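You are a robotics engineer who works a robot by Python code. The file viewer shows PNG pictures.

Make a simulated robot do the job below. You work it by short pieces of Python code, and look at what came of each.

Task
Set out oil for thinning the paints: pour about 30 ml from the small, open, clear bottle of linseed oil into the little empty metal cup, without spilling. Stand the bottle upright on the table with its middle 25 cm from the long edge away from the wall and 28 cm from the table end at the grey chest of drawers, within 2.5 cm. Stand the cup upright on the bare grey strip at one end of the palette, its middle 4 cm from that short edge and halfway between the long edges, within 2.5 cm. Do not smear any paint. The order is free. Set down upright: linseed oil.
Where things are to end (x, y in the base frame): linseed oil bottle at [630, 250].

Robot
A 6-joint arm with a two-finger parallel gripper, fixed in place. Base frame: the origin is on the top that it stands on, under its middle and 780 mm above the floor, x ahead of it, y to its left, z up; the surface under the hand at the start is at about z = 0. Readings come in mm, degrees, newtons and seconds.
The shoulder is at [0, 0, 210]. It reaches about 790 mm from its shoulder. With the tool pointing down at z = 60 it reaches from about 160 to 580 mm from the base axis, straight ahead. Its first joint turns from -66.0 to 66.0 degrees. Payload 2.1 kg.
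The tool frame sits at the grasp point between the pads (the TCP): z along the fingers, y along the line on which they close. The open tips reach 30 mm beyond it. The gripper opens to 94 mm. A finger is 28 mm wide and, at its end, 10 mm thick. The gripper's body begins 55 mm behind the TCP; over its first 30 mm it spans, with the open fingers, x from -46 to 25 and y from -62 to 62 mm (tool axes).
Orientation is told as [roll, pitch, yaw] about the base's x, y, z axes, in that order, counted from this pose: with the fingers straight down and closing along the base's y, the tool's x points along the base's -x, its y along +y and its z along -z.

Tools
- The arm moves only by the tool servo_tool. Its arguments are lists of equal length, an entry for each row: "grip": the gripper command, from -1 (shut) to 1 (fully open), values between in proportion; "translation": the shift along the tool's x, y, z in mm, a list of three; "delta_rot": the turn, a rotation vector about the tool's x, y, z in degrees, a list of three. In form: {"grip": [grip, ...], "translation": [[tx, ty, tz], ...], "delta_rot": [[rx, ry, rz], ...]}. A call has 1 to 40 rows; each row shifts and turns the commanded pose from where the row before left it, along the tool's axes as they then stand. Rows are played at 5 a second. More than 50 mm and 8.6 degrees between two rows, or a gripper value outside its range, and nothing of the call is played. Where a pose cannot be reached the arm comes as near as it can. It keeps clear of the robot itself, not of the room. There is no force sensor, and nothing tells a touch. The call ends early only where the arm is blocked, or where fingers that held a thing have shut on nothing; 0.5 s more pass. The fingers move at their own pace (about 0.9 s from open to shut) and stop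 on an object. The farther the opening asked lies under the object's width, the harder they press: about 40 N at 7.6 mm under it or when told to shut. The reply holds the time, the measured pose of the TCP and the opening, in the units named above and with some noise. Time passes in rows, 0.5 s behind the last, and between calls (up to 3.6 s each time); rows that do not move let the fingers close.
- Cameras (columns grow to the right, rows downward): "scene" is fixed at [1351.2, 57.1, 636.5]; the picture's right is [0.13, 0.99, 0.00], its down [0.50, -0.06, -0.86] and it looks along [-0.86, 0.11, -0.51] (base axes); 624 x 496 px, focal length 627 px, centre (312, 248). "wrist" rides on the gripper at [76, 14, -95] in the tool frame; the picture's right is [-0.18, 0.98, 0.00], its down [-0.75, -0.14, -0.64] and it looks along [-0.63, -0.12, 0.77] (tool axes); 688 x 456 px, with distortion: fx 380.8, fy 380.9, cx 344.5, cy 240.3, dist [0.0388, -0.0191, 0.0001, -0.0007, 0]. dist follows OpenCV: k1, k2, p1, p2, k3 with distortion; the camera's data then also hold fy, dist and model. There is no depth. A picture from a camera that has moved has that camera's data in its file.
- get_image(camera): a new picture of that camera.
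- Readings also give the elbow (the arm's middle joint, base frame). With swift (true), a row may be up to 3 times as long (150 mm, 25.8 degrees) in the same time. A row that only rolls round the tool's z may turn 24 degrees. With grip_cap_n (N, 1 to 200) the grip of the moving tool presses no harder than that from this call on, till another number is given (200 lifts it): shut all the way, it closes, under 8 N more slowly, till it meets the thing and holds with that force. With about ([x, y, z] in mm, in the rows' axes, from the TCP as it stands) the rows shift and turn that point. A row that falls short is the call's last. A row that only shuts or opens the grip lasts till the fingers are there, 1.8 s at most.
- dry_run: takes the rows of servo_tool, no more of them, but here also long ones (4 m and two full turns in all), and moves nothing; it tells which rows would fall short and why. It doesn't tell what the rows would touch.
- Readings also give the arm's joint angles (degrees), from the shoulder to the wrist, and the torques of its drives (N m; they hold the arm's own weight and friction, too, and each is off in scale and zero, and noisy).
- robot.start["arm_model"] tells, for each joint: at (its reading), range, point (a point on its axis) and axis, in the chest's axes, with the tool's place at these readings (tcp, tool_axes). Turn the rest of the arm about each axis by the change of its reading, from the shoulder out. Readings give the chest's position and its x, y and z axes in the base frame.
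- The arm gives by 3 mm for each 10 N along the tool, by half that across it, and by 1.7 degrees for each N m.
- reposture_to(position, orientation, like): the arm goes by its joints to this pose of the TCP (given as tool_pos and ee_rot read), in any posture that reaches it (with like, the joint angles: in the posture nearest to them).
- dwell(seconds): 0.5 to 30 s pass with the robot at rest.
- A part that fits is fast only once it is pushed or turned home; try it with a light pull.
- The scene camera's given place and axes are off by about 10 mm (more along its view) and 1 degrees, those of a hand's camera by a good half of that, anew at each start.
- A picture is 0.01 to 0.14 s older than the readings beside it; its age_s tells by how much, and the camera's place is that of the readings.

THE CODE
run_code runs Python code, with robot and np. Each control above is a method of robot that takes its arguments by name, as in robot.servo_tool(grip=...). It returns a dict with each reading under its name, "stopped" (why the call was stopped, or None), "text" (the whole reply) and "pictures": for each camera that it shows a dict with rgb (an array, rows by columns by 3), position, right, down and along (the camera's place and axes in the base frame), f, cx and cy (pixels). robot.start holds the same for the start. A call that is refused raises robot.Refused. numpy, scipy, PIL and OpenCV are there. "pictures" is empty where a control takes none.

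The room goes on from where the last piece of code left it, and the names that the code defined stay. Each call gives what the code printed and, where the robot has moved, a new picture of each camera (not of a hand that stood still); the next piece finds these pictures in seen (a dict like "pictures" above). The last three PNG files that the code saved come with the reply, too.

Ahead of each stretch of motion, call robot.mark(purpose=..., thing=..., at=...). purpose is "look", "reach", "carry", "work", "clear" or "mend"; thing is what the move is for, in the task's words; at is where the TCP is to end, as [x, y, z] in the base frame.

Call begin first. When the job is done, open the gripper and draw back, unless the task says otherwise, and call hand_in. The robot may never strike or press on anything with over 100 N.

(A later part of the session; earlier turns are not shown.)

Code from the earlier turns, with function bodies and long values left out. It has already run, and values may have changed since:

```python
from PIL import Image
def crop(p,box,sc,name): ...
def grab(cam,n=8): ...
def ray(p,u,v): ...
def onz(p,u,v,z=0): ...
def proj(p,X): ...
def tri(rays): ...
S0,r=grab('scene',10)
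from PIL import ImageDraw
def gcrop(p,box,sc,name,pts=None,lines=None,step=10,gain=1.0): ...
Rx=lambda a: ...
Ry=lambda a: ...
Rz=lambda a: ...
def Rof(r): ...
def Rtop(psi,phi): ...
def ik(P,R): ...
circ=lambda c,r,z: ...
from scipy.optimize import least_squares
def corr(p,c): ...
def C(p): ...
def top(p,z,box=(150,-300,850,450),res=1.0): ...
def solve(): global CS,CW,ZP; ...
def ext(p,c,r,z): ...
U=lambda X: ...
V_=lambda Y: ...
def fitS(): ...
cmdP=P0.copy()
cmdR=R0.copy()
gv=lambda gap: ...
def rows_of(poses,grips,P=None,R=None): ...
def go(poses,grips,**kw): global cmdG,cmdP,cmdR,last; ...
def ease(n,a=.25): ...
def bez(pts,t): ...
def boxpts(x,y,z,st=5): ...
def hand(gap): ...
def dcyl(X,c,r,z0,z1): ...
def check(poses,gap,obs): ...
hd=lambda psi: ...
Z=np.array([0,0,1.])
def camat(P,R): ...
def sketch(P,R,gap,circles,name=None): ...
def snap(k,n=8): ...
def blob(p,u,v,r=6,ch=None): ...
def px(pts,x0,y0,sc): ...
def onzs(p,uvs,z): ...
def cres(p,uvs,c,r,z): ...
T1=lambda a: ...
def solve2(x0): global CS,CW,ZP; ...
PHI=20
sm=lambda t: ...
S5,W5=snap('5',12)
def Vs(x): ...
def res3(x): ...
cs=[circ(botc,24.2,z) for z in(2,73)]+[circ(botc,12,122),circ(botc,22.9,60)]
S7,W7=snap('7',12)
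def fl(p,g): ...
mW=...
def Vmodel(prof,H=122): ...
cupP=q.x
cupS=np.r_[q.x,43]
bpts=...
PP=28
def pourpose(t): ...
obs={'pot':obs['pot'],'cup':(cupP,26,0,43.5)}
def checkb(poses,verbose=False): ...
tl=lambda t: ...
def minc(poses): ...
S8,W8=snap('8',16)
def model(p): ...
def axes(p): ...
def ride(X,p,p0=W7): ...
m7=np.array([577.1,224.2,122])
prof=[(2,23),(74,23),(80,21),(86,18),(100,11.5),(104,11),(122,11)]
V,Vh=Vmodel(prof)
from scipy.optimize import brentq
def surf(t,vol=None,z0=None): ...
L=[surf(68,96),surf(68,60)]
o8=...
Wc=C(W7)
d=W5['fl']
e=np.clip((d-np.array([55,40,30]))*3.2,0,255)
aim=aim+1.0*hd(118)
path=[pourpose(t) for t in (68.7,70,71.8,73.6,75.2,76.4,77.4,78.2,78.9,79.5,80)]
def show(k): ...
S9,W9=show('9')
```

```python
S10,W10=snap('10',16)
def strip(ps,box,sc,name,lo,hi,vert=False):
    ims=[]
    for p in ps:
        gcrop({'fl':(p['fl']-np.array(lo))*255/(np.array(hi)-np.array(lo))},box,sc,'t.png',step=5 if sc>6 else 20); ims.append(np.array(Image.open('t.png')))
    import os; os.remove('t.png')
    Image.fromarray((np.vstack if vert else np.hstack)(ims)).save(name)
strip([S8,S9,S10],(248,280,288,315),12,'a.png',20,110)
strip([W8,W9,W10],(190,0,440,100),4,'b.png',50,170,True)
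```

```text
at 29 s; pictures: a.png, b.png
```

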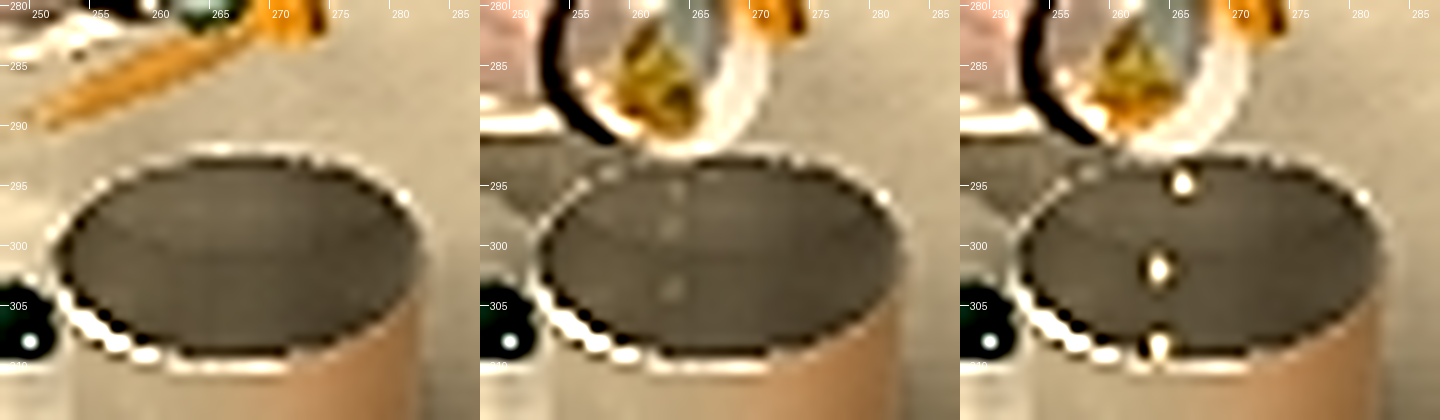

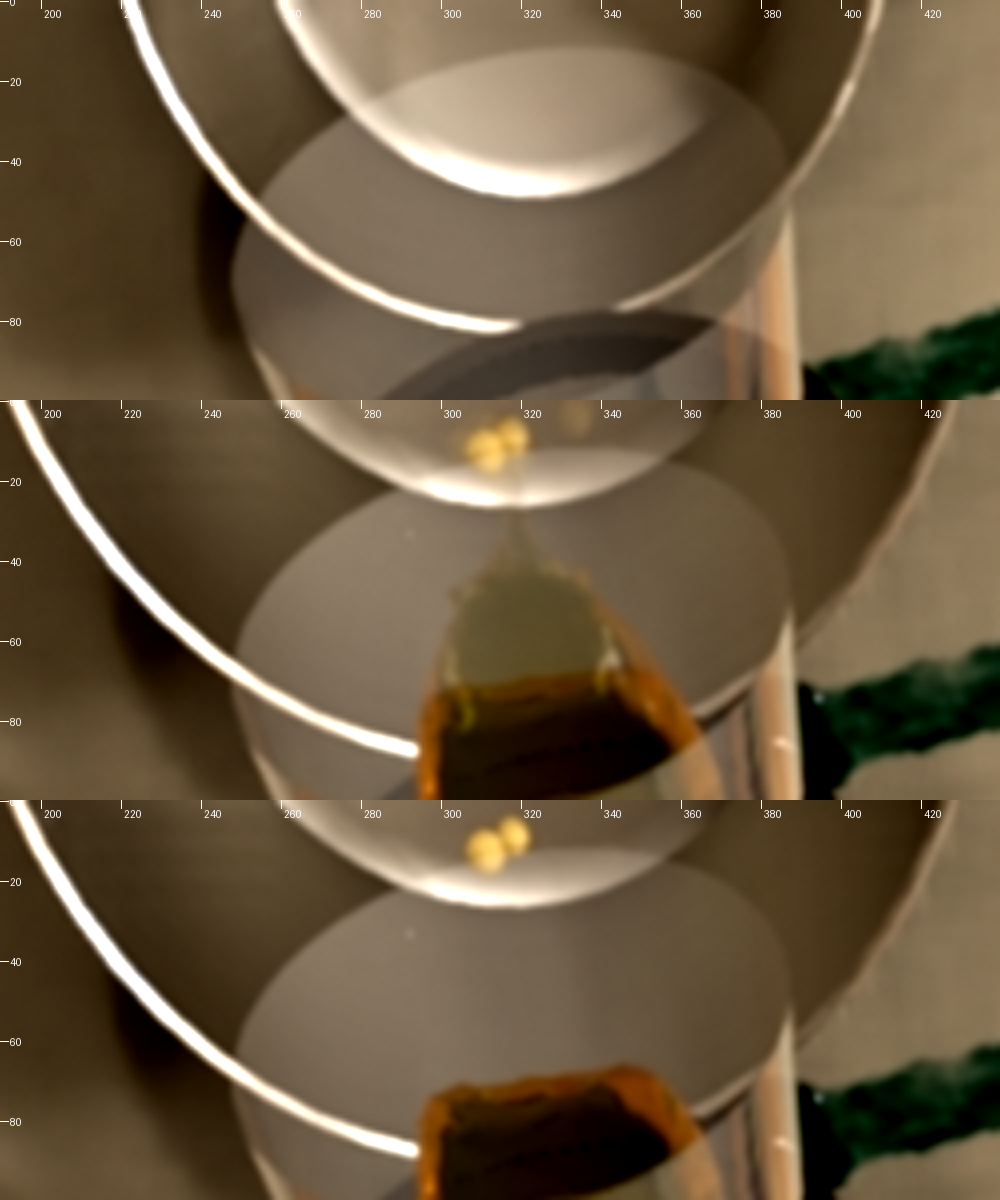

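```python
path=[pourpose(t) for t in (80.4,80.9,81.4,81.8,82.2,82.5,82.5,82.5)]
go(path,-1)
S11,W11=snap('11',16)
strip([S8,S10,S11],(248,280,288,315),12,'a.png',20,130)
strip([W10,W11],(190,0,440,130),4,'b.png',40,180,True)
```

```text
t 30.9 stop None pos [445.2, 71.2, 60.2] err [-1.2 -1.   0.5] rot err [ 0.   0.1 -0.2] gap 51.7 q [-10.6, 46.1, 0.0, 121.9, -3.6, 102.0, 162.3] tq [0.28, -12.48, 0.29, -5.88, -0.04, 0.28, -0.03]
at 32 s; pictures: scene, wrist, a.png, b.png
```

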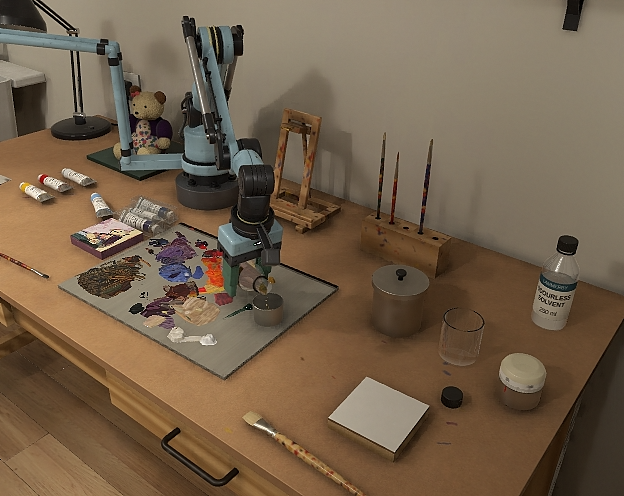

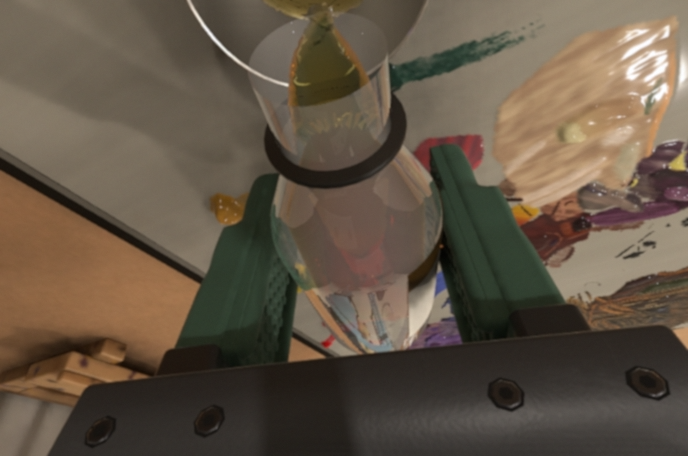

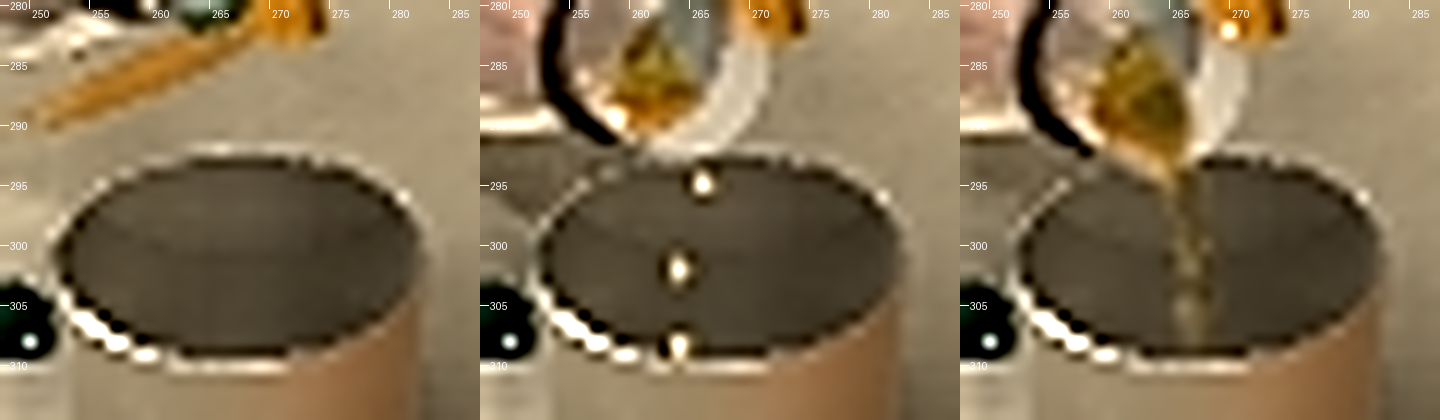

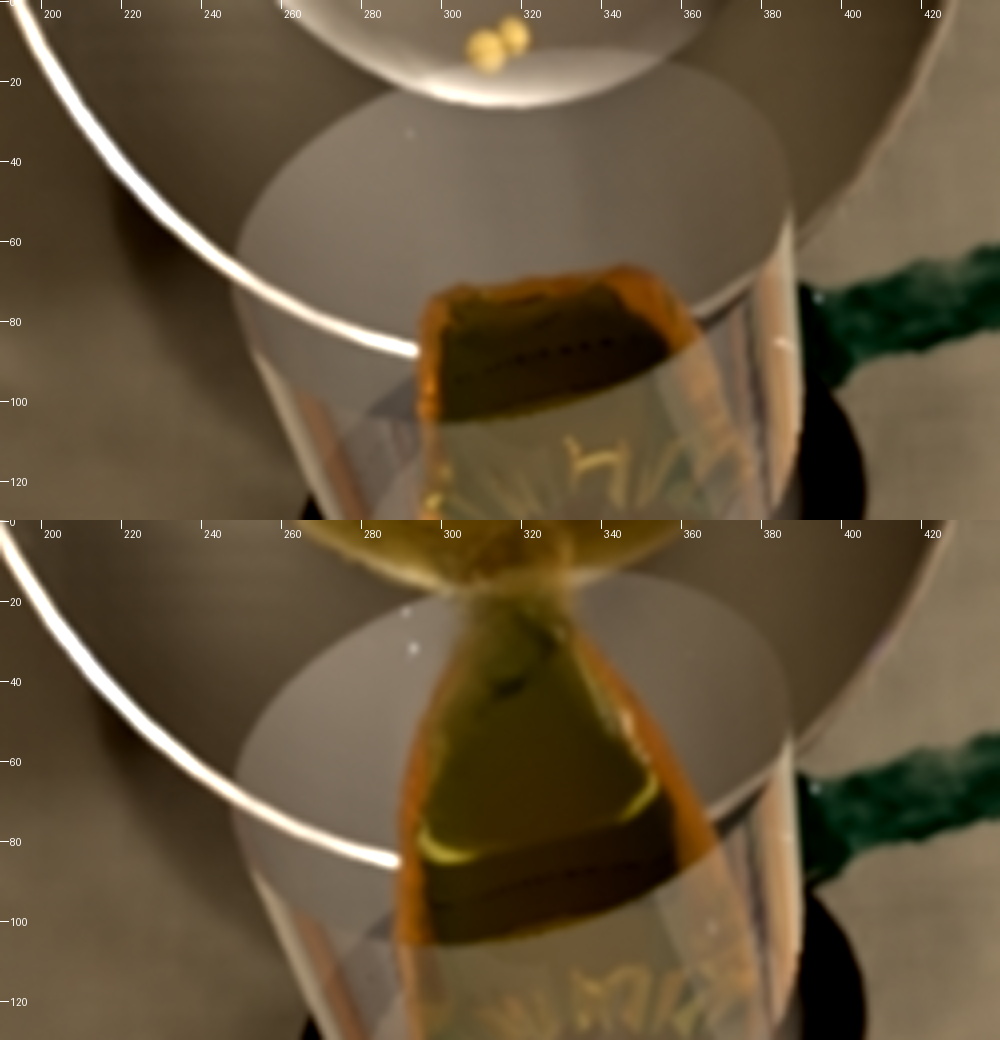

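```python
from scipy.ndimage import map_coordinates, gaussian_filter
def samp(img,uv): return map_coordinates(img,[uv[:,1],uv[:,0]],order=1,cval=np.nan)
ZR=42.8; ZF=8.6; RF=23.1; RT=24.8
def rimfit(p):
    pc=C(p); g=p['fl'].mean(2); pts=[]
    for a in np.r_[np.arange(125,192,4),np.arange(244,290,4)]:
        rs=np.arange(21.5,29,.05); uv=proj(pc,np.r_[cupP[:2],ZR]+rs[:,None]*hd(a)); v=samp(g,uv)
        if np.isnan(v).any(): continue
        v=v-gaussian_filter(v,14); pts.append(uv[np.argmax(v)])
    q=least_squares(lambda c:np.r_[cres(pc,pts,c,25.2,c[2]),(c[2]-ZR)/1.0],[*cupP[:2],ZR],loss='cauchy')
    return q.x,pts,np.median(abs(q.fun))
def wall(p,c,angs,hs):
    pc=C(p); out=[]
    for a in angs:
        X=np.r_[c[:2],c[2]-ZR+ZF]+hs[:,None]*Z+(RF+(RT-RF)*hs/(ZR-ZF))[:,None]*hd(a)
        uv=proj(pc,X); out.append(np.stack([samp(p['fl'][...,i],uv) for i in range(3)],1))
    return np.array(out).transpose(1,0,2)
volc=lambda h:np.pi*h*(lambda r:(RF*RF+RF*r+r*r)/3)(RF+(RT-RF)*h/(ZR-ZF))/1000
def gauge(ps,name='a.png'):
    ims=[]
    for p in ps:
        c,pts,e=rimfit(p); hs=np.arange(36,-6,-.1); angs=np.arange(140,290,.25)
        w=wall(p,c,angs,hs); im=Image.fromarray(np.clip((np.nan_to_num(w)-30)*1.9,0,255).astype(np.uint8)); d=ImageDraw.Draw(im)
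        for h in range(0,36,5): d.line([(0,(36-h)*10),(25,(36-h)*10)],fill='cyan'); d.text((28,(36-h)*10-5),'%d mm %.0f ml'%(h,volc(h)),fill='cyan')
        ims.append(np.array(im))
        yel=1-w[...,2]/w[...,1]; res=[]
        for j in range(0,len(angs),20):
            y=gaussian_filter(yel[:,j],2); ok=(y>.3)&(hs<30)
            if ok.any(): res.append((int(angs[j]),round(float(hs[np.argmax(ok)]),1)))
        print('rim',c,len(pts),round(e,2),res)
    Image.fromarray(np.vstack(ims)).save(name)
S12,W12=snap('12',12)
gauge([W10,W11,W12])
strip([S11,S12],(248,280,288,315),12,'b.png',20,130)
```

```text
rim [507.1 101.1  43.4] 24 0.16 [(185, 30.0), (190, 30.0), (195, 30.0), (200, 30.0), (205, 30.0), (210, 30.0), (215, 30.0), (220, 30.0)]
rim [507.4 102.3  44.4] 24 0.2 [(165, 0.1), (170, -0.4), (175, -1.0), (180, -1.3), (185, 30.0), (190, 30.0), (195, 30.0), (200, 30.0), (205, 30.0), (210, 30.0), (215, 30.0), (220, 30.0), (225, -0.5), (230, -0.7)]
rim [507.5 102.3  44.5] 24 0.21 [(155, 4.9), (160, 5.1), (165, 5.0), (170, 4.9), (175, 4.6), (180, 4.1), (185, 2.7), (190, 30.0), (195, 30.0), (200, 30.0), (205, 30.0), (210, 30.0), (215, 30.0), (220, 2.5), (225, 3.9), (230, 4.1), (235, 4.0)]
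at 36 s; pictures: a.png, b.png
```

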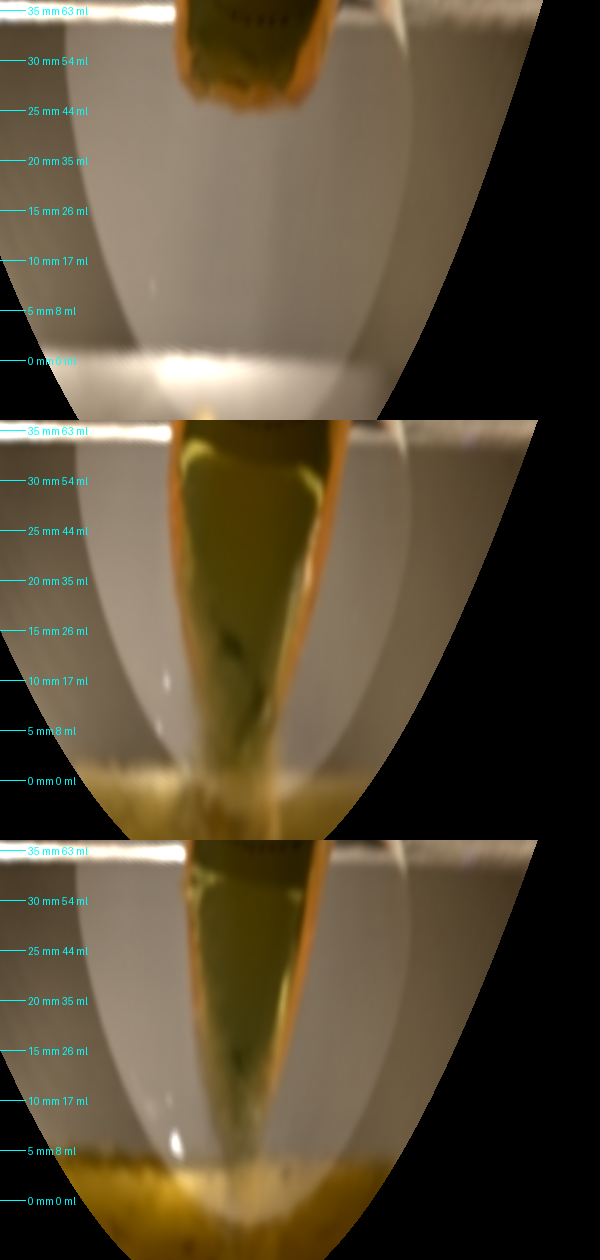

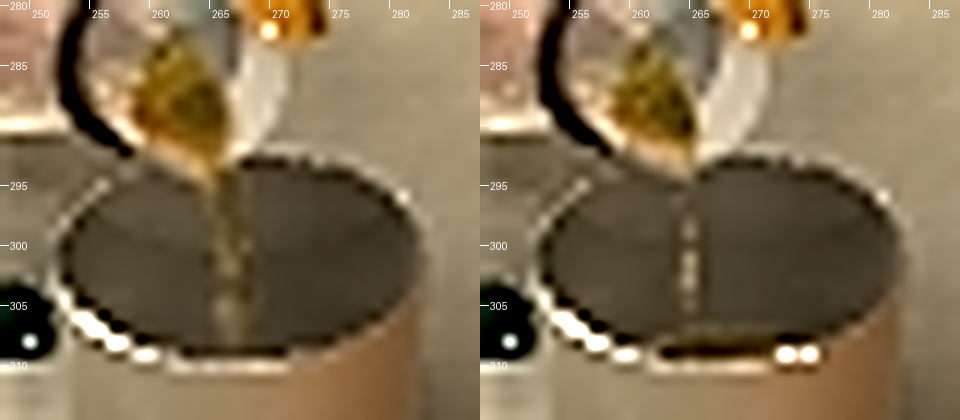

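```python
path=[pourpose(t) for t in (82.9,83.4,83.9,84.3,84.7,85.0,85.3,85.55,85.8,86.0)]
go(path,-1)
last=robot.dwell(seconds=1.5); print(last['clock'])
S13,W13=snap('13',5)
gauge([W13])
def sgauge(ps,name='b.png'):
    ims=[]
    for p in ps:
        hs=np.arange(40,-2,-.1); angs=np.arange(110,250,.25)
        w=wall(p,cupS,angs,hs); im=Image.fromarray(np.clip((np.nan_to_num(w)-20)*2.3,0,255).astype(np.uint8)); d=ImageDraw.Draw(im)
        for h in range(0,36,5): d.line([(0,(40-h)*10),(25,(40-h)*10)],fill='cyan'); d.text((28,(40-h)*10-5),'%d mm %.0f ml'%(h,volc(h)),fill='cyan')
        ims.append(np.array(im))
    Image.fromarray(np.hstack(ims)).save(name)
sgauge([S12,S13])
strip([S12,S13],(248,280,288,315),12,'c.png',20,130)
```

```text
t 41.9 stop None pos [447.1, 72.1, 62.8] err [ 0.4 -0.2 -0.8] rot err [ 0.1 -0.2 -0. ] gap 51.3 q [-11.1, 48.3, 0.0, 120.0, -4.7, 105.0, 162.6] tq [0.61, -12.93, 0.22, -5.92, -0.1, 0.29, -0.08]
43.4
rim [507.6 101.2  42.4] 24 0.22 [(155, 9.8), (160, 10.3), (165, 10.5), (170, 10.2), (175, 9.9), (180, 7.9), (185, 30.0), (190, 30.0), (195, 30.0), (200, 30.0), (205, 30.0), (210, 30.0), (215, 30.0), (220, 30.0), (225, 8.0), (230, 9.0), (235, 9.1), (240, 9.2)]
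at 44 s; pictures: scene, wrist, a.png, b.png, c.png
```

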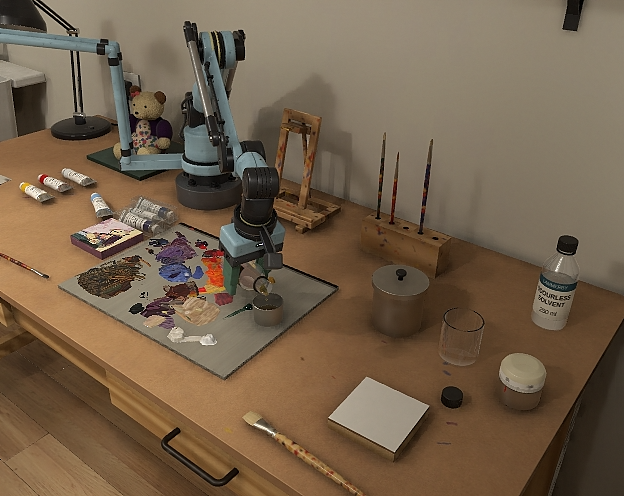

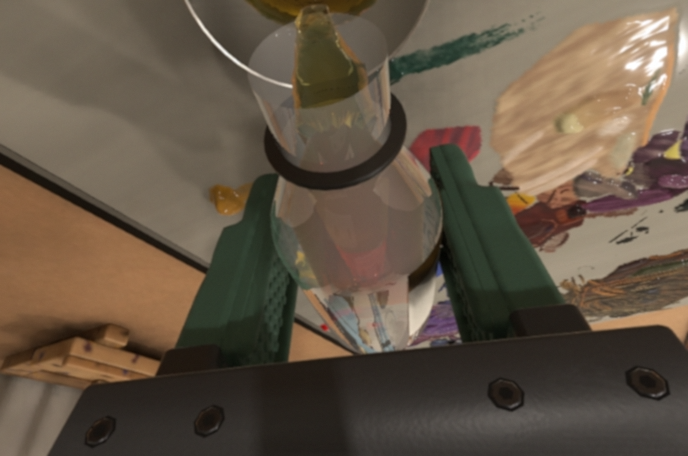

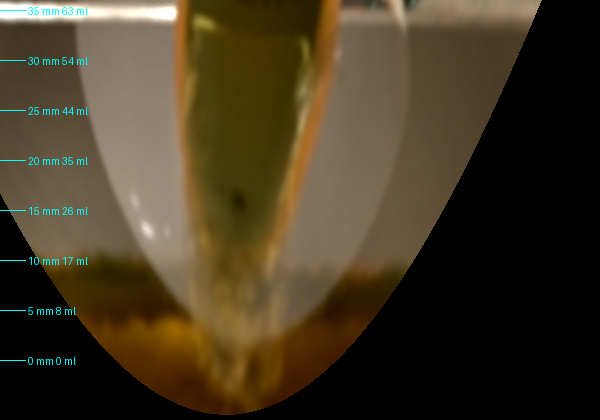

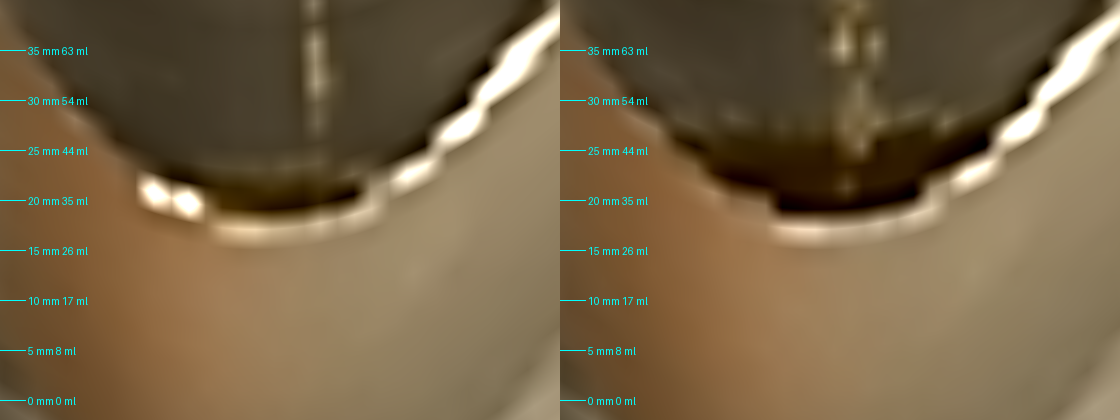

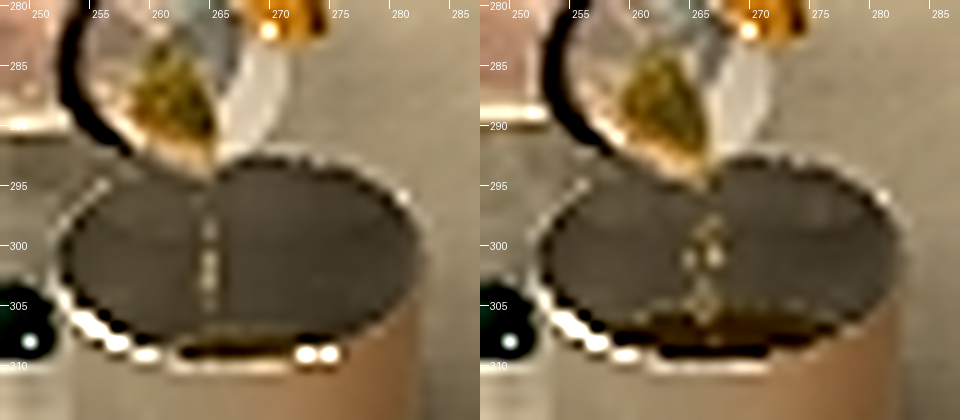

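```python
cupS=np.array([508.1,102.7,43.0])
S14,W14=snap('14',5)
gauge([W14]); sgauge([S13,S14])
gcrop(W14,(200,0,520,380),3,'c.png',gain=1.5,pts=mW,step=20)
```

```text
rim [508.  101.4  43.1] 25 0.18 [(160, 5.8), (165, 6.0), (170, 5.2), (175, 5.6), (180, 5.7), (185, 4.4), (190, 30.0), (195, 30.0), (200, 30.0), (205, 30.0), (210, 30.0), (215, 30.0), (220, 30.0), (225, 6.1), (230, 7.1), (235, 7.5)]
at 48 s; pictures: a.png, b.png, c.png
```

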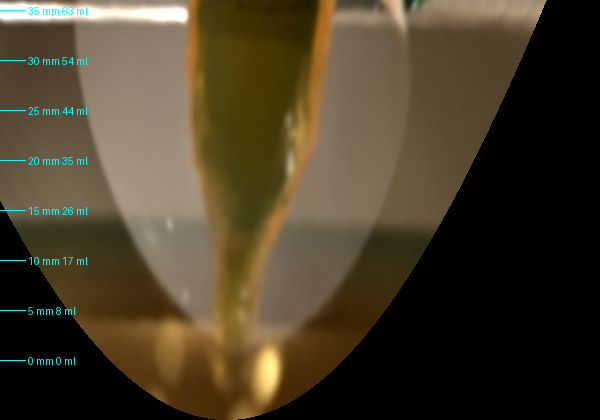

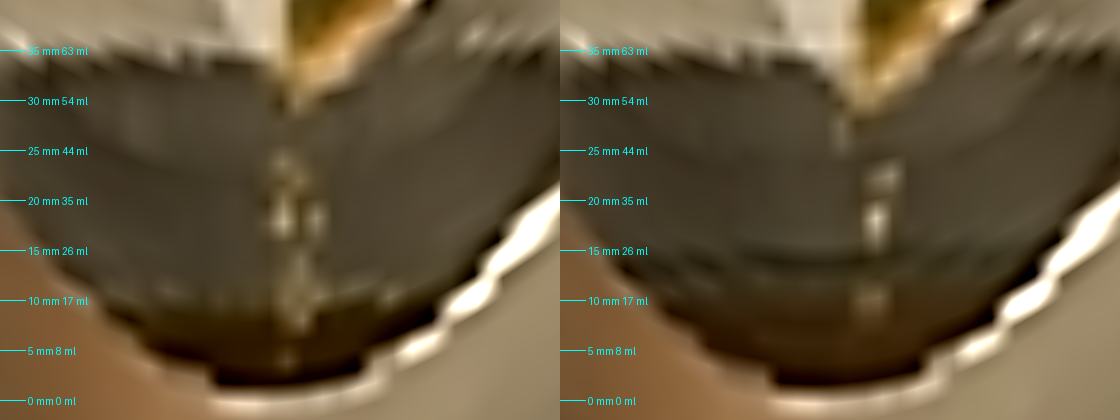

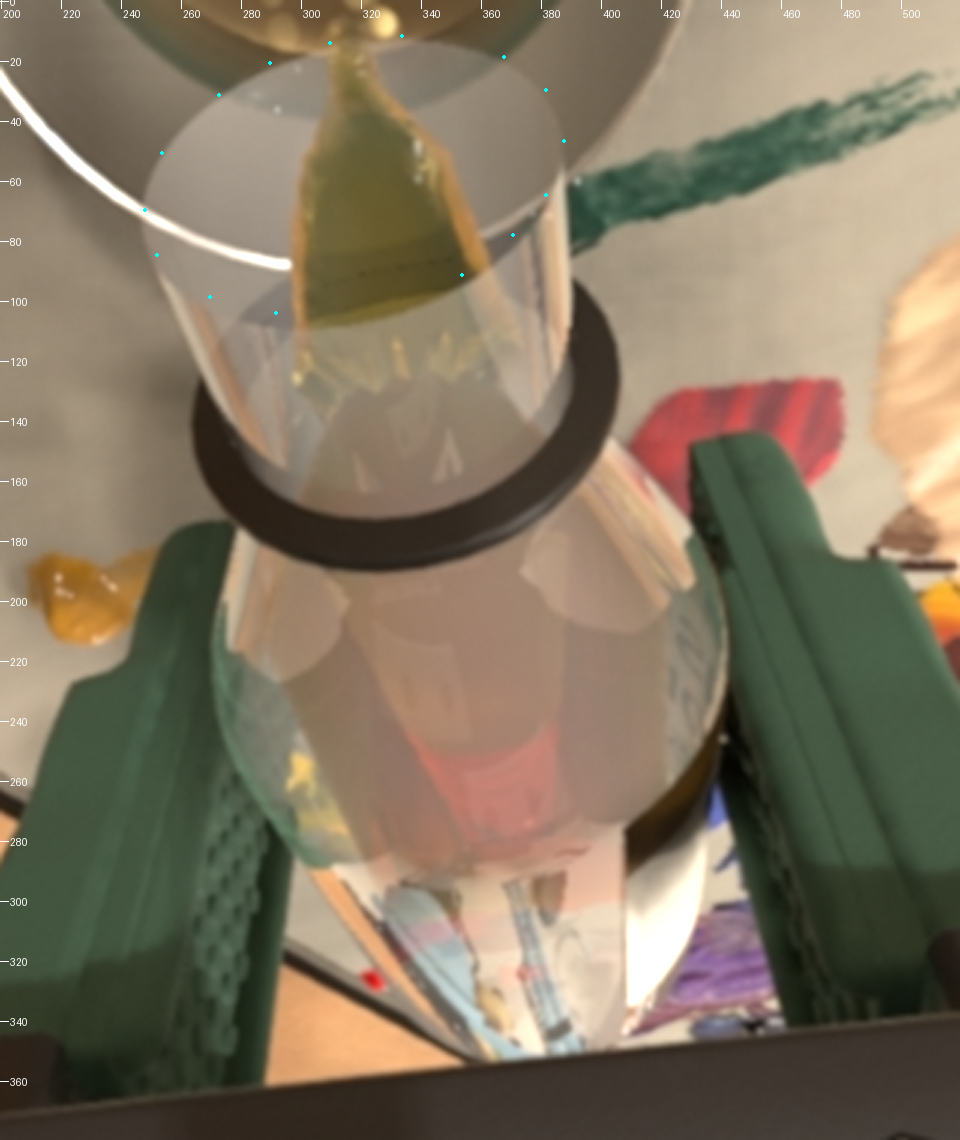

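```python
def level(p):
    c,_,_=rimfit(p); hs=np.arange(8,27,.1); angs=np.r_[np.arange(150,184,1.),np.arange(226,248,1.)]
    w=wall(p,c,angs,hs)[...,0]; g=np.nanmedian(np.gradient(np.log(w),axis=0),axis=1)
    return hs[np.argmax(gaussian_filter(np.nan_to_num(g),4))]
def lv():
    p,_=grab('wrist',1); return level(p)
h=lv(); print('before',level(W14),'now',h)
tilt=86.0
if h<16.6:
    dt=float(np.clip((17.6-h)*1.8/5.0,0.3,1.2))
    go([pourpose(86+dt*f) for f in (.3,.6,.85,1)],-1); tilt+=dt
    for i in range(12):
        h=lv(); print(last['clock'],round(tilt,2),round(h,1))
        if h>=16.9: break
        last=robot.dwell(seconds=0.6)
go([pourpose(tilt+(74-tilt)*t) for t in ease(7,.3)],-1)
S15,W15=snap('15',8)
gauge([W15]); sgauge([S14,S15]); print(level(W15))
```

```text
before 13.69999999999998 now 13.899999999999979
t 49.2 stop None pos [446.4, 70.5, 65.0] err [-0.4 -1.9  0.1] rot err [ 0.1 -0.3 -0.1] gap 51.3 q [-11.2, 48.9, 0.0, 119.4, -5.0, 106.1, 162.6] tq [-0.08, -12.51, 0.34, -5.98, -0.06, 0.41, -0.01]
49.2 87.2 14.3
49.9 87.2 15.0
50.5 87.2 15.5
51.2 87.2 15.7
51.9 87.2 16.0
52.5 87.2 16.2
53.1 87.2 16.2
53.8 87.2 15.7
54.4 87.2 15.7
55.0 87.2 15.7
55.5 87.2 15.8
56.1 87.2 15.7
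t 58.5 stop None pos [446.3, 71.8, 64.7] err [-0.4 -0.5  0.1] rot err [-0.3 -0.1 -0.2] gap 51.3 q [-9.8, 39.6, 0.0, 125.0, -1.5, 93.7, 161.8] tq [-0.51, -11.03, 0.41, -6.15, -0.01, 0.14, 0.03]
rim [506.7 102.5  44.6] 22 0.07 [(140, 8.0), (145, 8.2), (150, 8.5), (155, 8.4), (160, 8.1), (165, 4.8), (170, -2.0), (230, -1.6), (235, 4.8), (240, 6.8), (245, 6.9), (250, 6.6)]
14.999999999999975
at 59 s; pictures: scene, wrist, a.png, b.png
```

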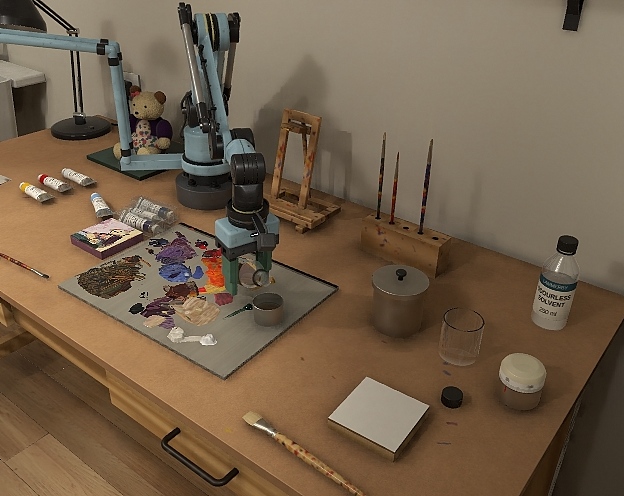

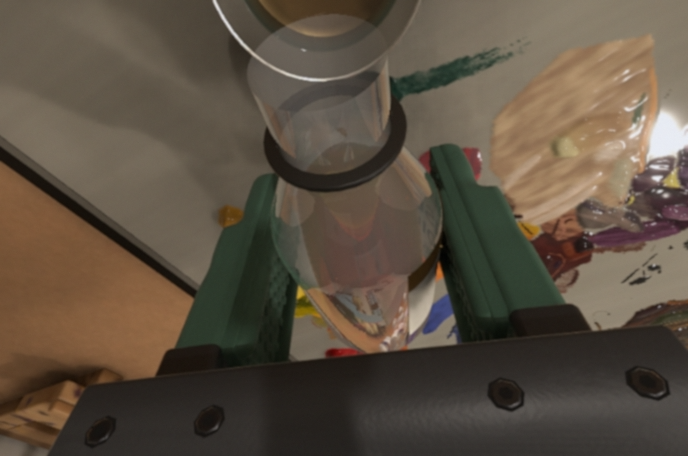

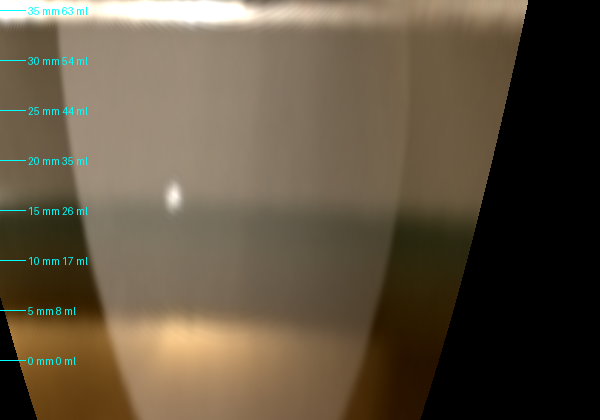

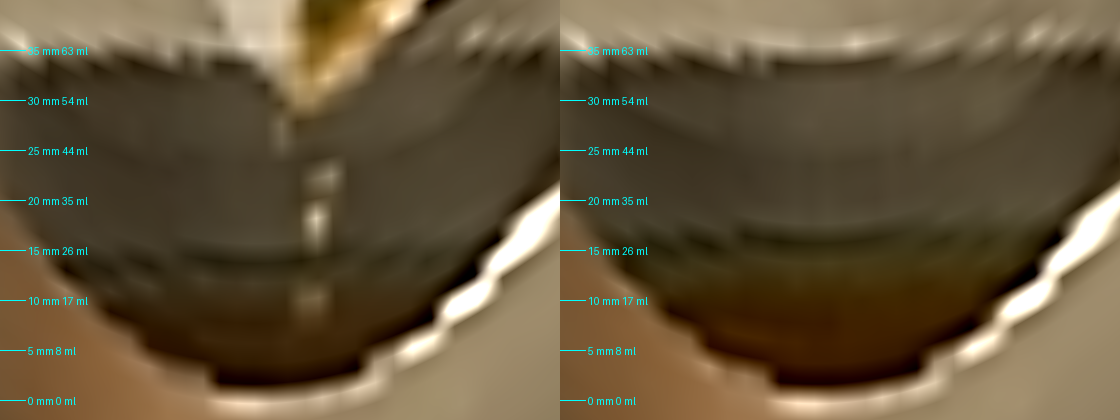

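```python
PF=37
F=np.array([630,250,58.3])+1.0*hd(PF+90)
E=cmdP.copy()
ts=np.clip(ease(27,.33),0,1)
tl=lambda t:0.6+73.4*np.clip((0.86-t)/.86,0,1)**1.35
path=[(bez([E,E+22*Z,E+75*Z+14*hd(118),F+65*Z-120*hd(38),F+50*Z,F],t),Rtop(PP+(PF-PP)*sm(t/.7),PHI+tl(t))) for t in ts]
obs['canvas']=((748,238),71,0,18)
m=minc(path); print(m); check(path,52,obs); print([round((P+bpts@R.T)[:,2].min()) for P,R in path])
dr=robot.dry_run(**rows_of(path,-1))['text']; print(dr)
assert min(min(v) for v in m.values())>11 and 'every row' in dr
robot.mark(purpose='carry',thing='bottle of linseed oil',at=F.round(1).tolist())
go(path,-1)
S16,W16=snap('16',12)
cs=[circ((630,250),24.2,z) for z in(2,73)]+[circ((630,250),12,122)]
gcrop(S16,(240,260,420,390),6,'a.png',gain=1.5,lines=[proj(C(S16),c) for c in cs])
e=np.clip((W16['fl']-np.array([50,40,35]))*3.3,0,255)
gcrop({'fl':e},(250,130,470,370),4,'b.png',step=20)
```

```text
{'pot': (np.float64(45.40639496793649), np.float64(16.84067314186437)), 'cup': (np.float64(8.19117953154103), np.float64(26.317438292134028)), 'canvas': (np.float64(24.322860895011615), np.float64(18.23939596723055))}
clear {'pot': np.float64(16.8), 'cup': np.float64(26.3), 'canvas': np.float64(18.2)} zmin 34.1
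qmin [-16.2  22.6   0.  124.7  -1.1  28.9 131.5] qmax [ -7.   66.9   0.  138.4  44.4  93.5 161.7]
[25, 25, 26, 26, 28, 30, 33, 37, 41, 45, 48, 51, 52, 53, 52, 50, 47, 42, 36, 30, 23, 16, 11, 6, 2, 0, -1]
every row is in reach
Traceback (most recent call last):
  File "code33", line 11, in <module>
    assert min(min(v) for v in m.values())>11 and 'every row' in dr
           ^^^^^^^^^^^^^^^^^^^^^^^^^^^^^^^^^^^^^^^^^^^^^^^^^^^^^^^^
AssertionError
at 59 s; pictures: scene, wrist
```

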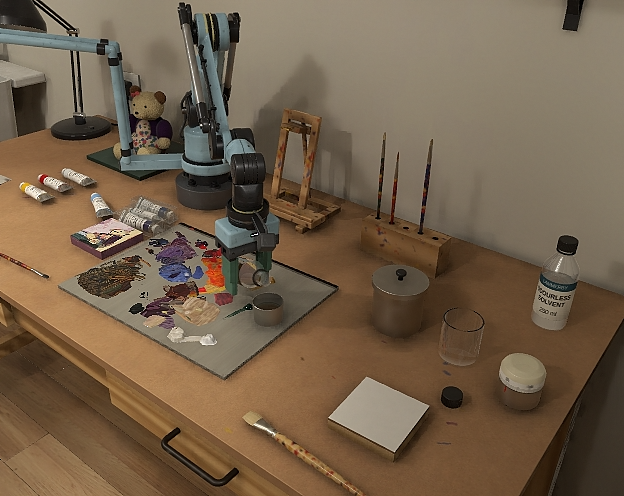

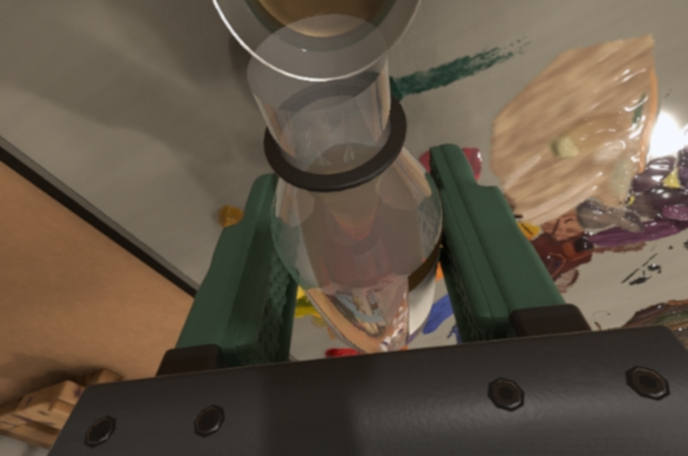

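```python
F[2]=58.8
path=[(bez([E,E+28*Z,E+88*Z+20*hd(118),F+72*Z-120*hd(36),F+50*Z,F],t),Rtop(PP+(PF-PP)*sm(t/.7),PHI+tl(t))) for t in ts]
m=minc(path); print(m); check(path,52,obs)
assert min(min(v) for v in m.values())>12
robot.mark(purpose='carry',thing='bottle of linseed oil',at=F.round(1).tolist())
go(path,-1)
S16,W16=snap('16',12)
cs=[circ((630,250),24.2,z) for z in(2,73)]+[circ((630,250),12,122)]
gcrop(S16,(240,260,420,390),6,'a.png',gain=1.5,lines=[proj(C(S16),c) for c in cs])
e=np.clip((W16['fl']-np.array([50,40,35]))*3.3,0,255)
gcrop({'fl':e},(250,130,470,370),4,'b.png',step=20)
```

```text
{'pot': (np.float64(44.25865147366983), np.float64(16.84067314186437)), 'cup': (np.float64(14.50239870928643), np.float64(28.182798049434677)), 'canvas': (np.float64(24.322860895011615), np.float64(18.69667035321903))}
clear {'pot': np.float64(16.8), 'cup': np.float64(28.2), 'canvas': np.float64(18.7)} zmin 34.2
qmin [-16.2  21.3   0.  124.7  -1.1  28.9 131.6] qmax [ -7.3  66.9   0.  137.9  44.3  93.5 161.7]
t 64.7 stop None pos [629.7, 250.0, 58.1] err [ 0.3 -0.8 -0.7] rot err [-0.1  0.3  0.2] gap 51.3 q [-16.1, 66.7, 0.0, 136.1, 43.2, 29.3, 133.0] tq [0.18, -14.14, 0.32, -5.88, 0.17, -0.57, 0.01]
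at 65 s; pictures: scene, wrist, a.png, b.png
```

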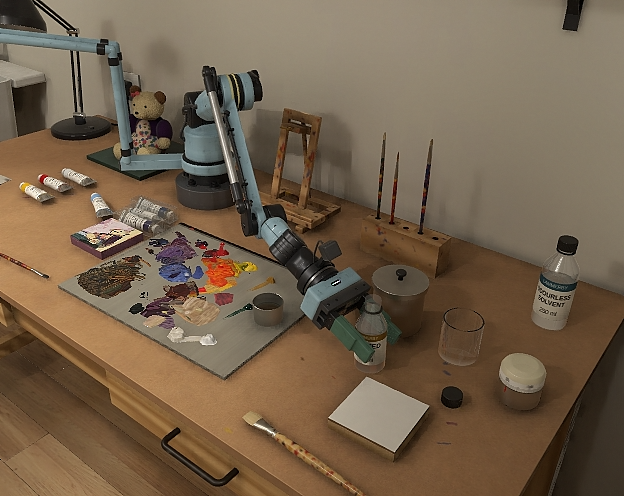

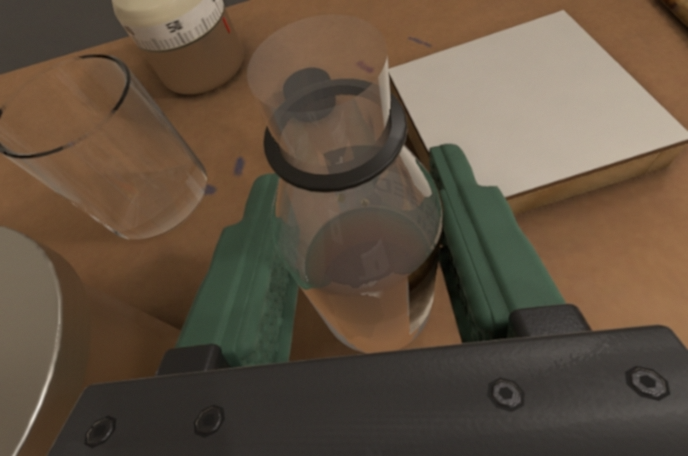

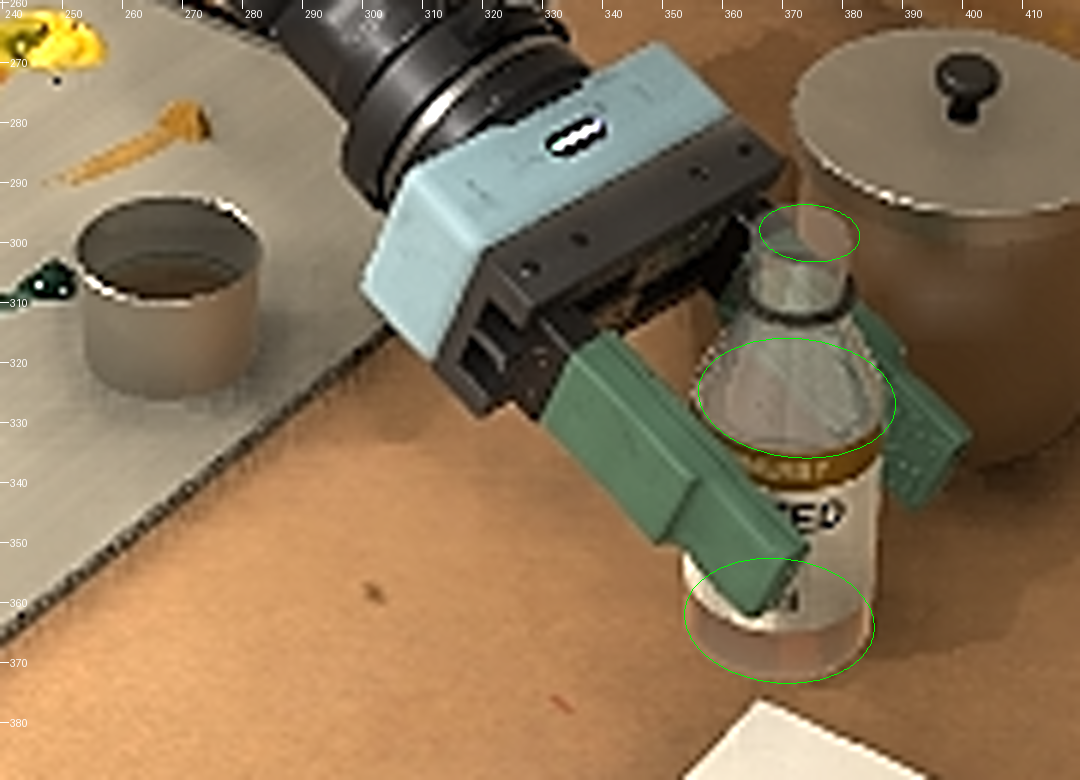

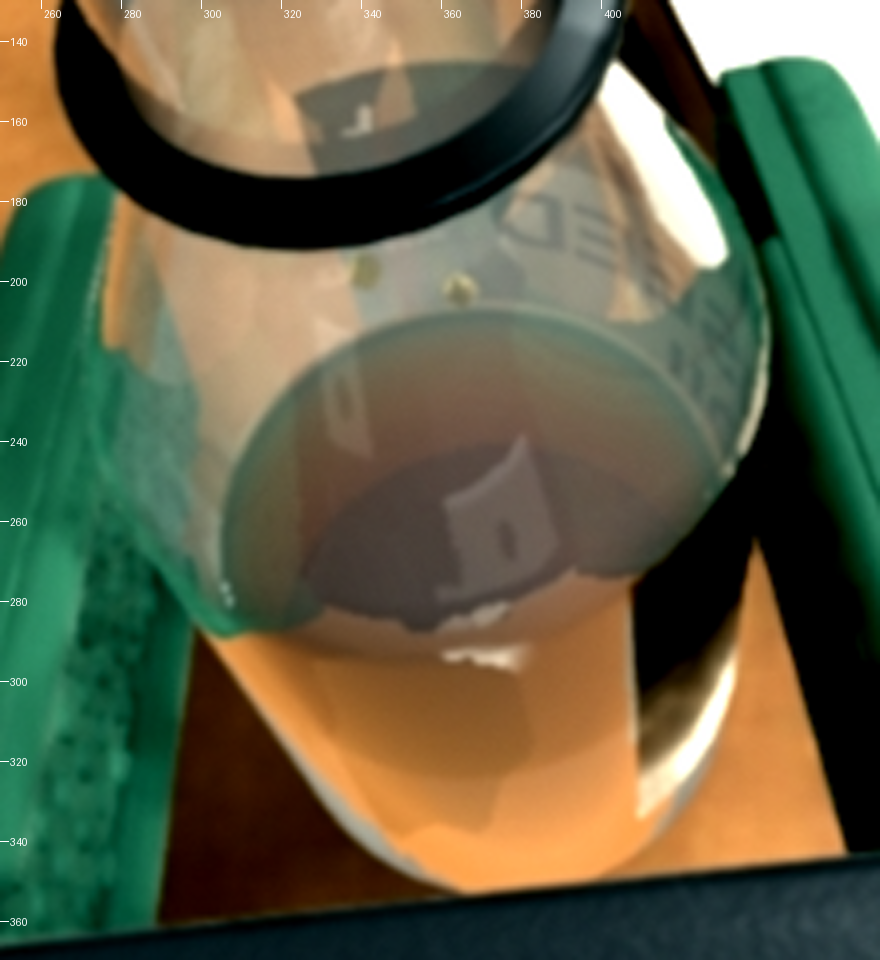

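```python
a7=px([(198,590),(210,490),(250,405),(320,328),(385,293),(700,252),(790,287),(860,350),(905,430),(925,520),(215,675),(540,887),(420,875),(680,858)],250,130,5)
a16=px([(220,535),(235,455),(290,380),(370,328),(480,306),(590,325),(670,380),(725,465),(228,600),(470,777),(380,760)],250,130,4)
Wc=C(W7)
q7=least_squares(lambda c:cres(Wc,a7,c,c[2],60),[577,225,22]); print(q7.x,np.abs(q7.fun).max())
q16=least_squares(lambda c:cres(Wc,a16,c,q7.x[2],c[2]),[577,225,42]); print(q16.x,np.abs(q16.fun).max())
q16b=least_squares(lambda c:cres(Wc,a16,q7.x[:2]+c[1]*hd(116)[:2]+0.5*hd(26)[:2],q7.x[2],c[0]),[42,0]); print(q16b.x)
for z in(q16.x[2],q16b.x[0]): print('poured',np.pi*q7.x[2]**2*(60-z)/1000)
sgauge([S16])
RF_=cmdR.copy(); O=F-75*hd(PF)+85*Z
back=[(bez([F,F-50*hd(PF)+10*Z,F-70*hd(PF)+30*Z,O],t),RF_) for t in ease(10,.35)]
obs['bot']=((630,249),24.5,0,122)
check(back,74,obs)
```

```text
[576.9 225.7  22.9] 1.3537084910541366
[577.8 226.4  41.1] 1.4154404443858764
[42.1 -0. ]
poured 31.125575361637548
poured 29.50460650181501
clear {'pot': np.float64(16.1), 'cup': np.float64(29.5), 'canvas': np.float64(18.4), 'bot': np.float64(10.7)} zmin 35.8
qmin [-16.1  41.4   0.  136.8  43.5  29.  127.9] qmax [-12.7  66.2   0.  143.6  47.6  31.5 132.6]
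at 65 s; pictures: b.png
```

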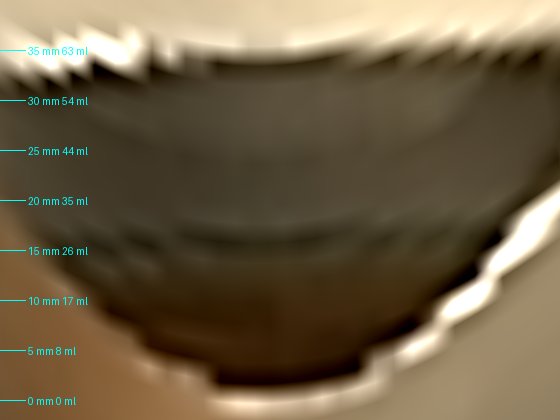

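```python
O=F-100*hd(PF)+120*Z
back=[(bez([F,F-55*hd(PF)+10*Z,F-85*hd(PF)+45*Z,O],t),RF_) for t in ease(12,.35)]
check(back,74,obs); check(back[8:],94.4,obs)
robot.mark(purpose='clear',thing='bottle of linseed oil',at=O.round(1).tolist())
go([(F,RF_)],gv(74))
assert last['finger_gap']>68
go(back,[gv(74)]*8+[1]*4)
S17,W17=snap('17',12)
gcrop(S17,(230,250,440,400),6,'a.png',gain=1.4,lines=[proj(C(S17),c) for c in cs])
dd=np.abs(S17['fl']/S17['fl'].mean()-S0['fl']/S0['fl'].mean())*300
gcrop({'fl':dd},(0,100,624,496),2,'b.png',step=50)
gcrop(W17,(0,0,688,456),2,'c.png',gain=1.3,step=50)
```

```text
clear {'pot': np.float64(16.1), 'cup': np.float64(30.7), 'canvas': np.float64(18.0), 'bot': np.float64(10.7)} zmin 35.6
qmin [-16.1  31.9   0.  134.3  43.5  29.  126.1] qmax [-11.3  66.4   0.  144.   49.1  32.5 132.7]
clear {'pot': np.float64(41.9), 'cup': np.float64(83.9), 'canvas': np.float64(139.5), 'bot': np.float64(57.0)} zmin 126.4
qmin [-11.7  31.9   0.  134.3  48.7  32.2 126.1] qmax [-11.3  37.8   0.  138.9  49.1  32.5 126.6]
t 65.4 stop None pos [629.6, 250.0, 57.9] err [ 0.2 -0.8 -0.9] rot err [-0.2 -0.   0.1] gap 73.4 q [-16.1, 66.9, 0.0, 136.4, 43.5, 29.0, 132.4] tq [-0.03, -13.88, 0.48, -6.01, 0.39, -0.63, -0.07]
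t 68.3 stop None pos [549.9, 191.1, 179.2] err [0.4 0.5 0.4] rot err [-0.2 -0.   0.1] gap 94.0 q [-11.2, 31.9, 0.0, 134.2, 49.0, 32.5, 126.0] tq [0.23, -10.12, 0.42, -5.93, 0.55, -0.58, -0.1]
at 68 s; pictures: scene, wrist, a.png, b.png, c.png
```

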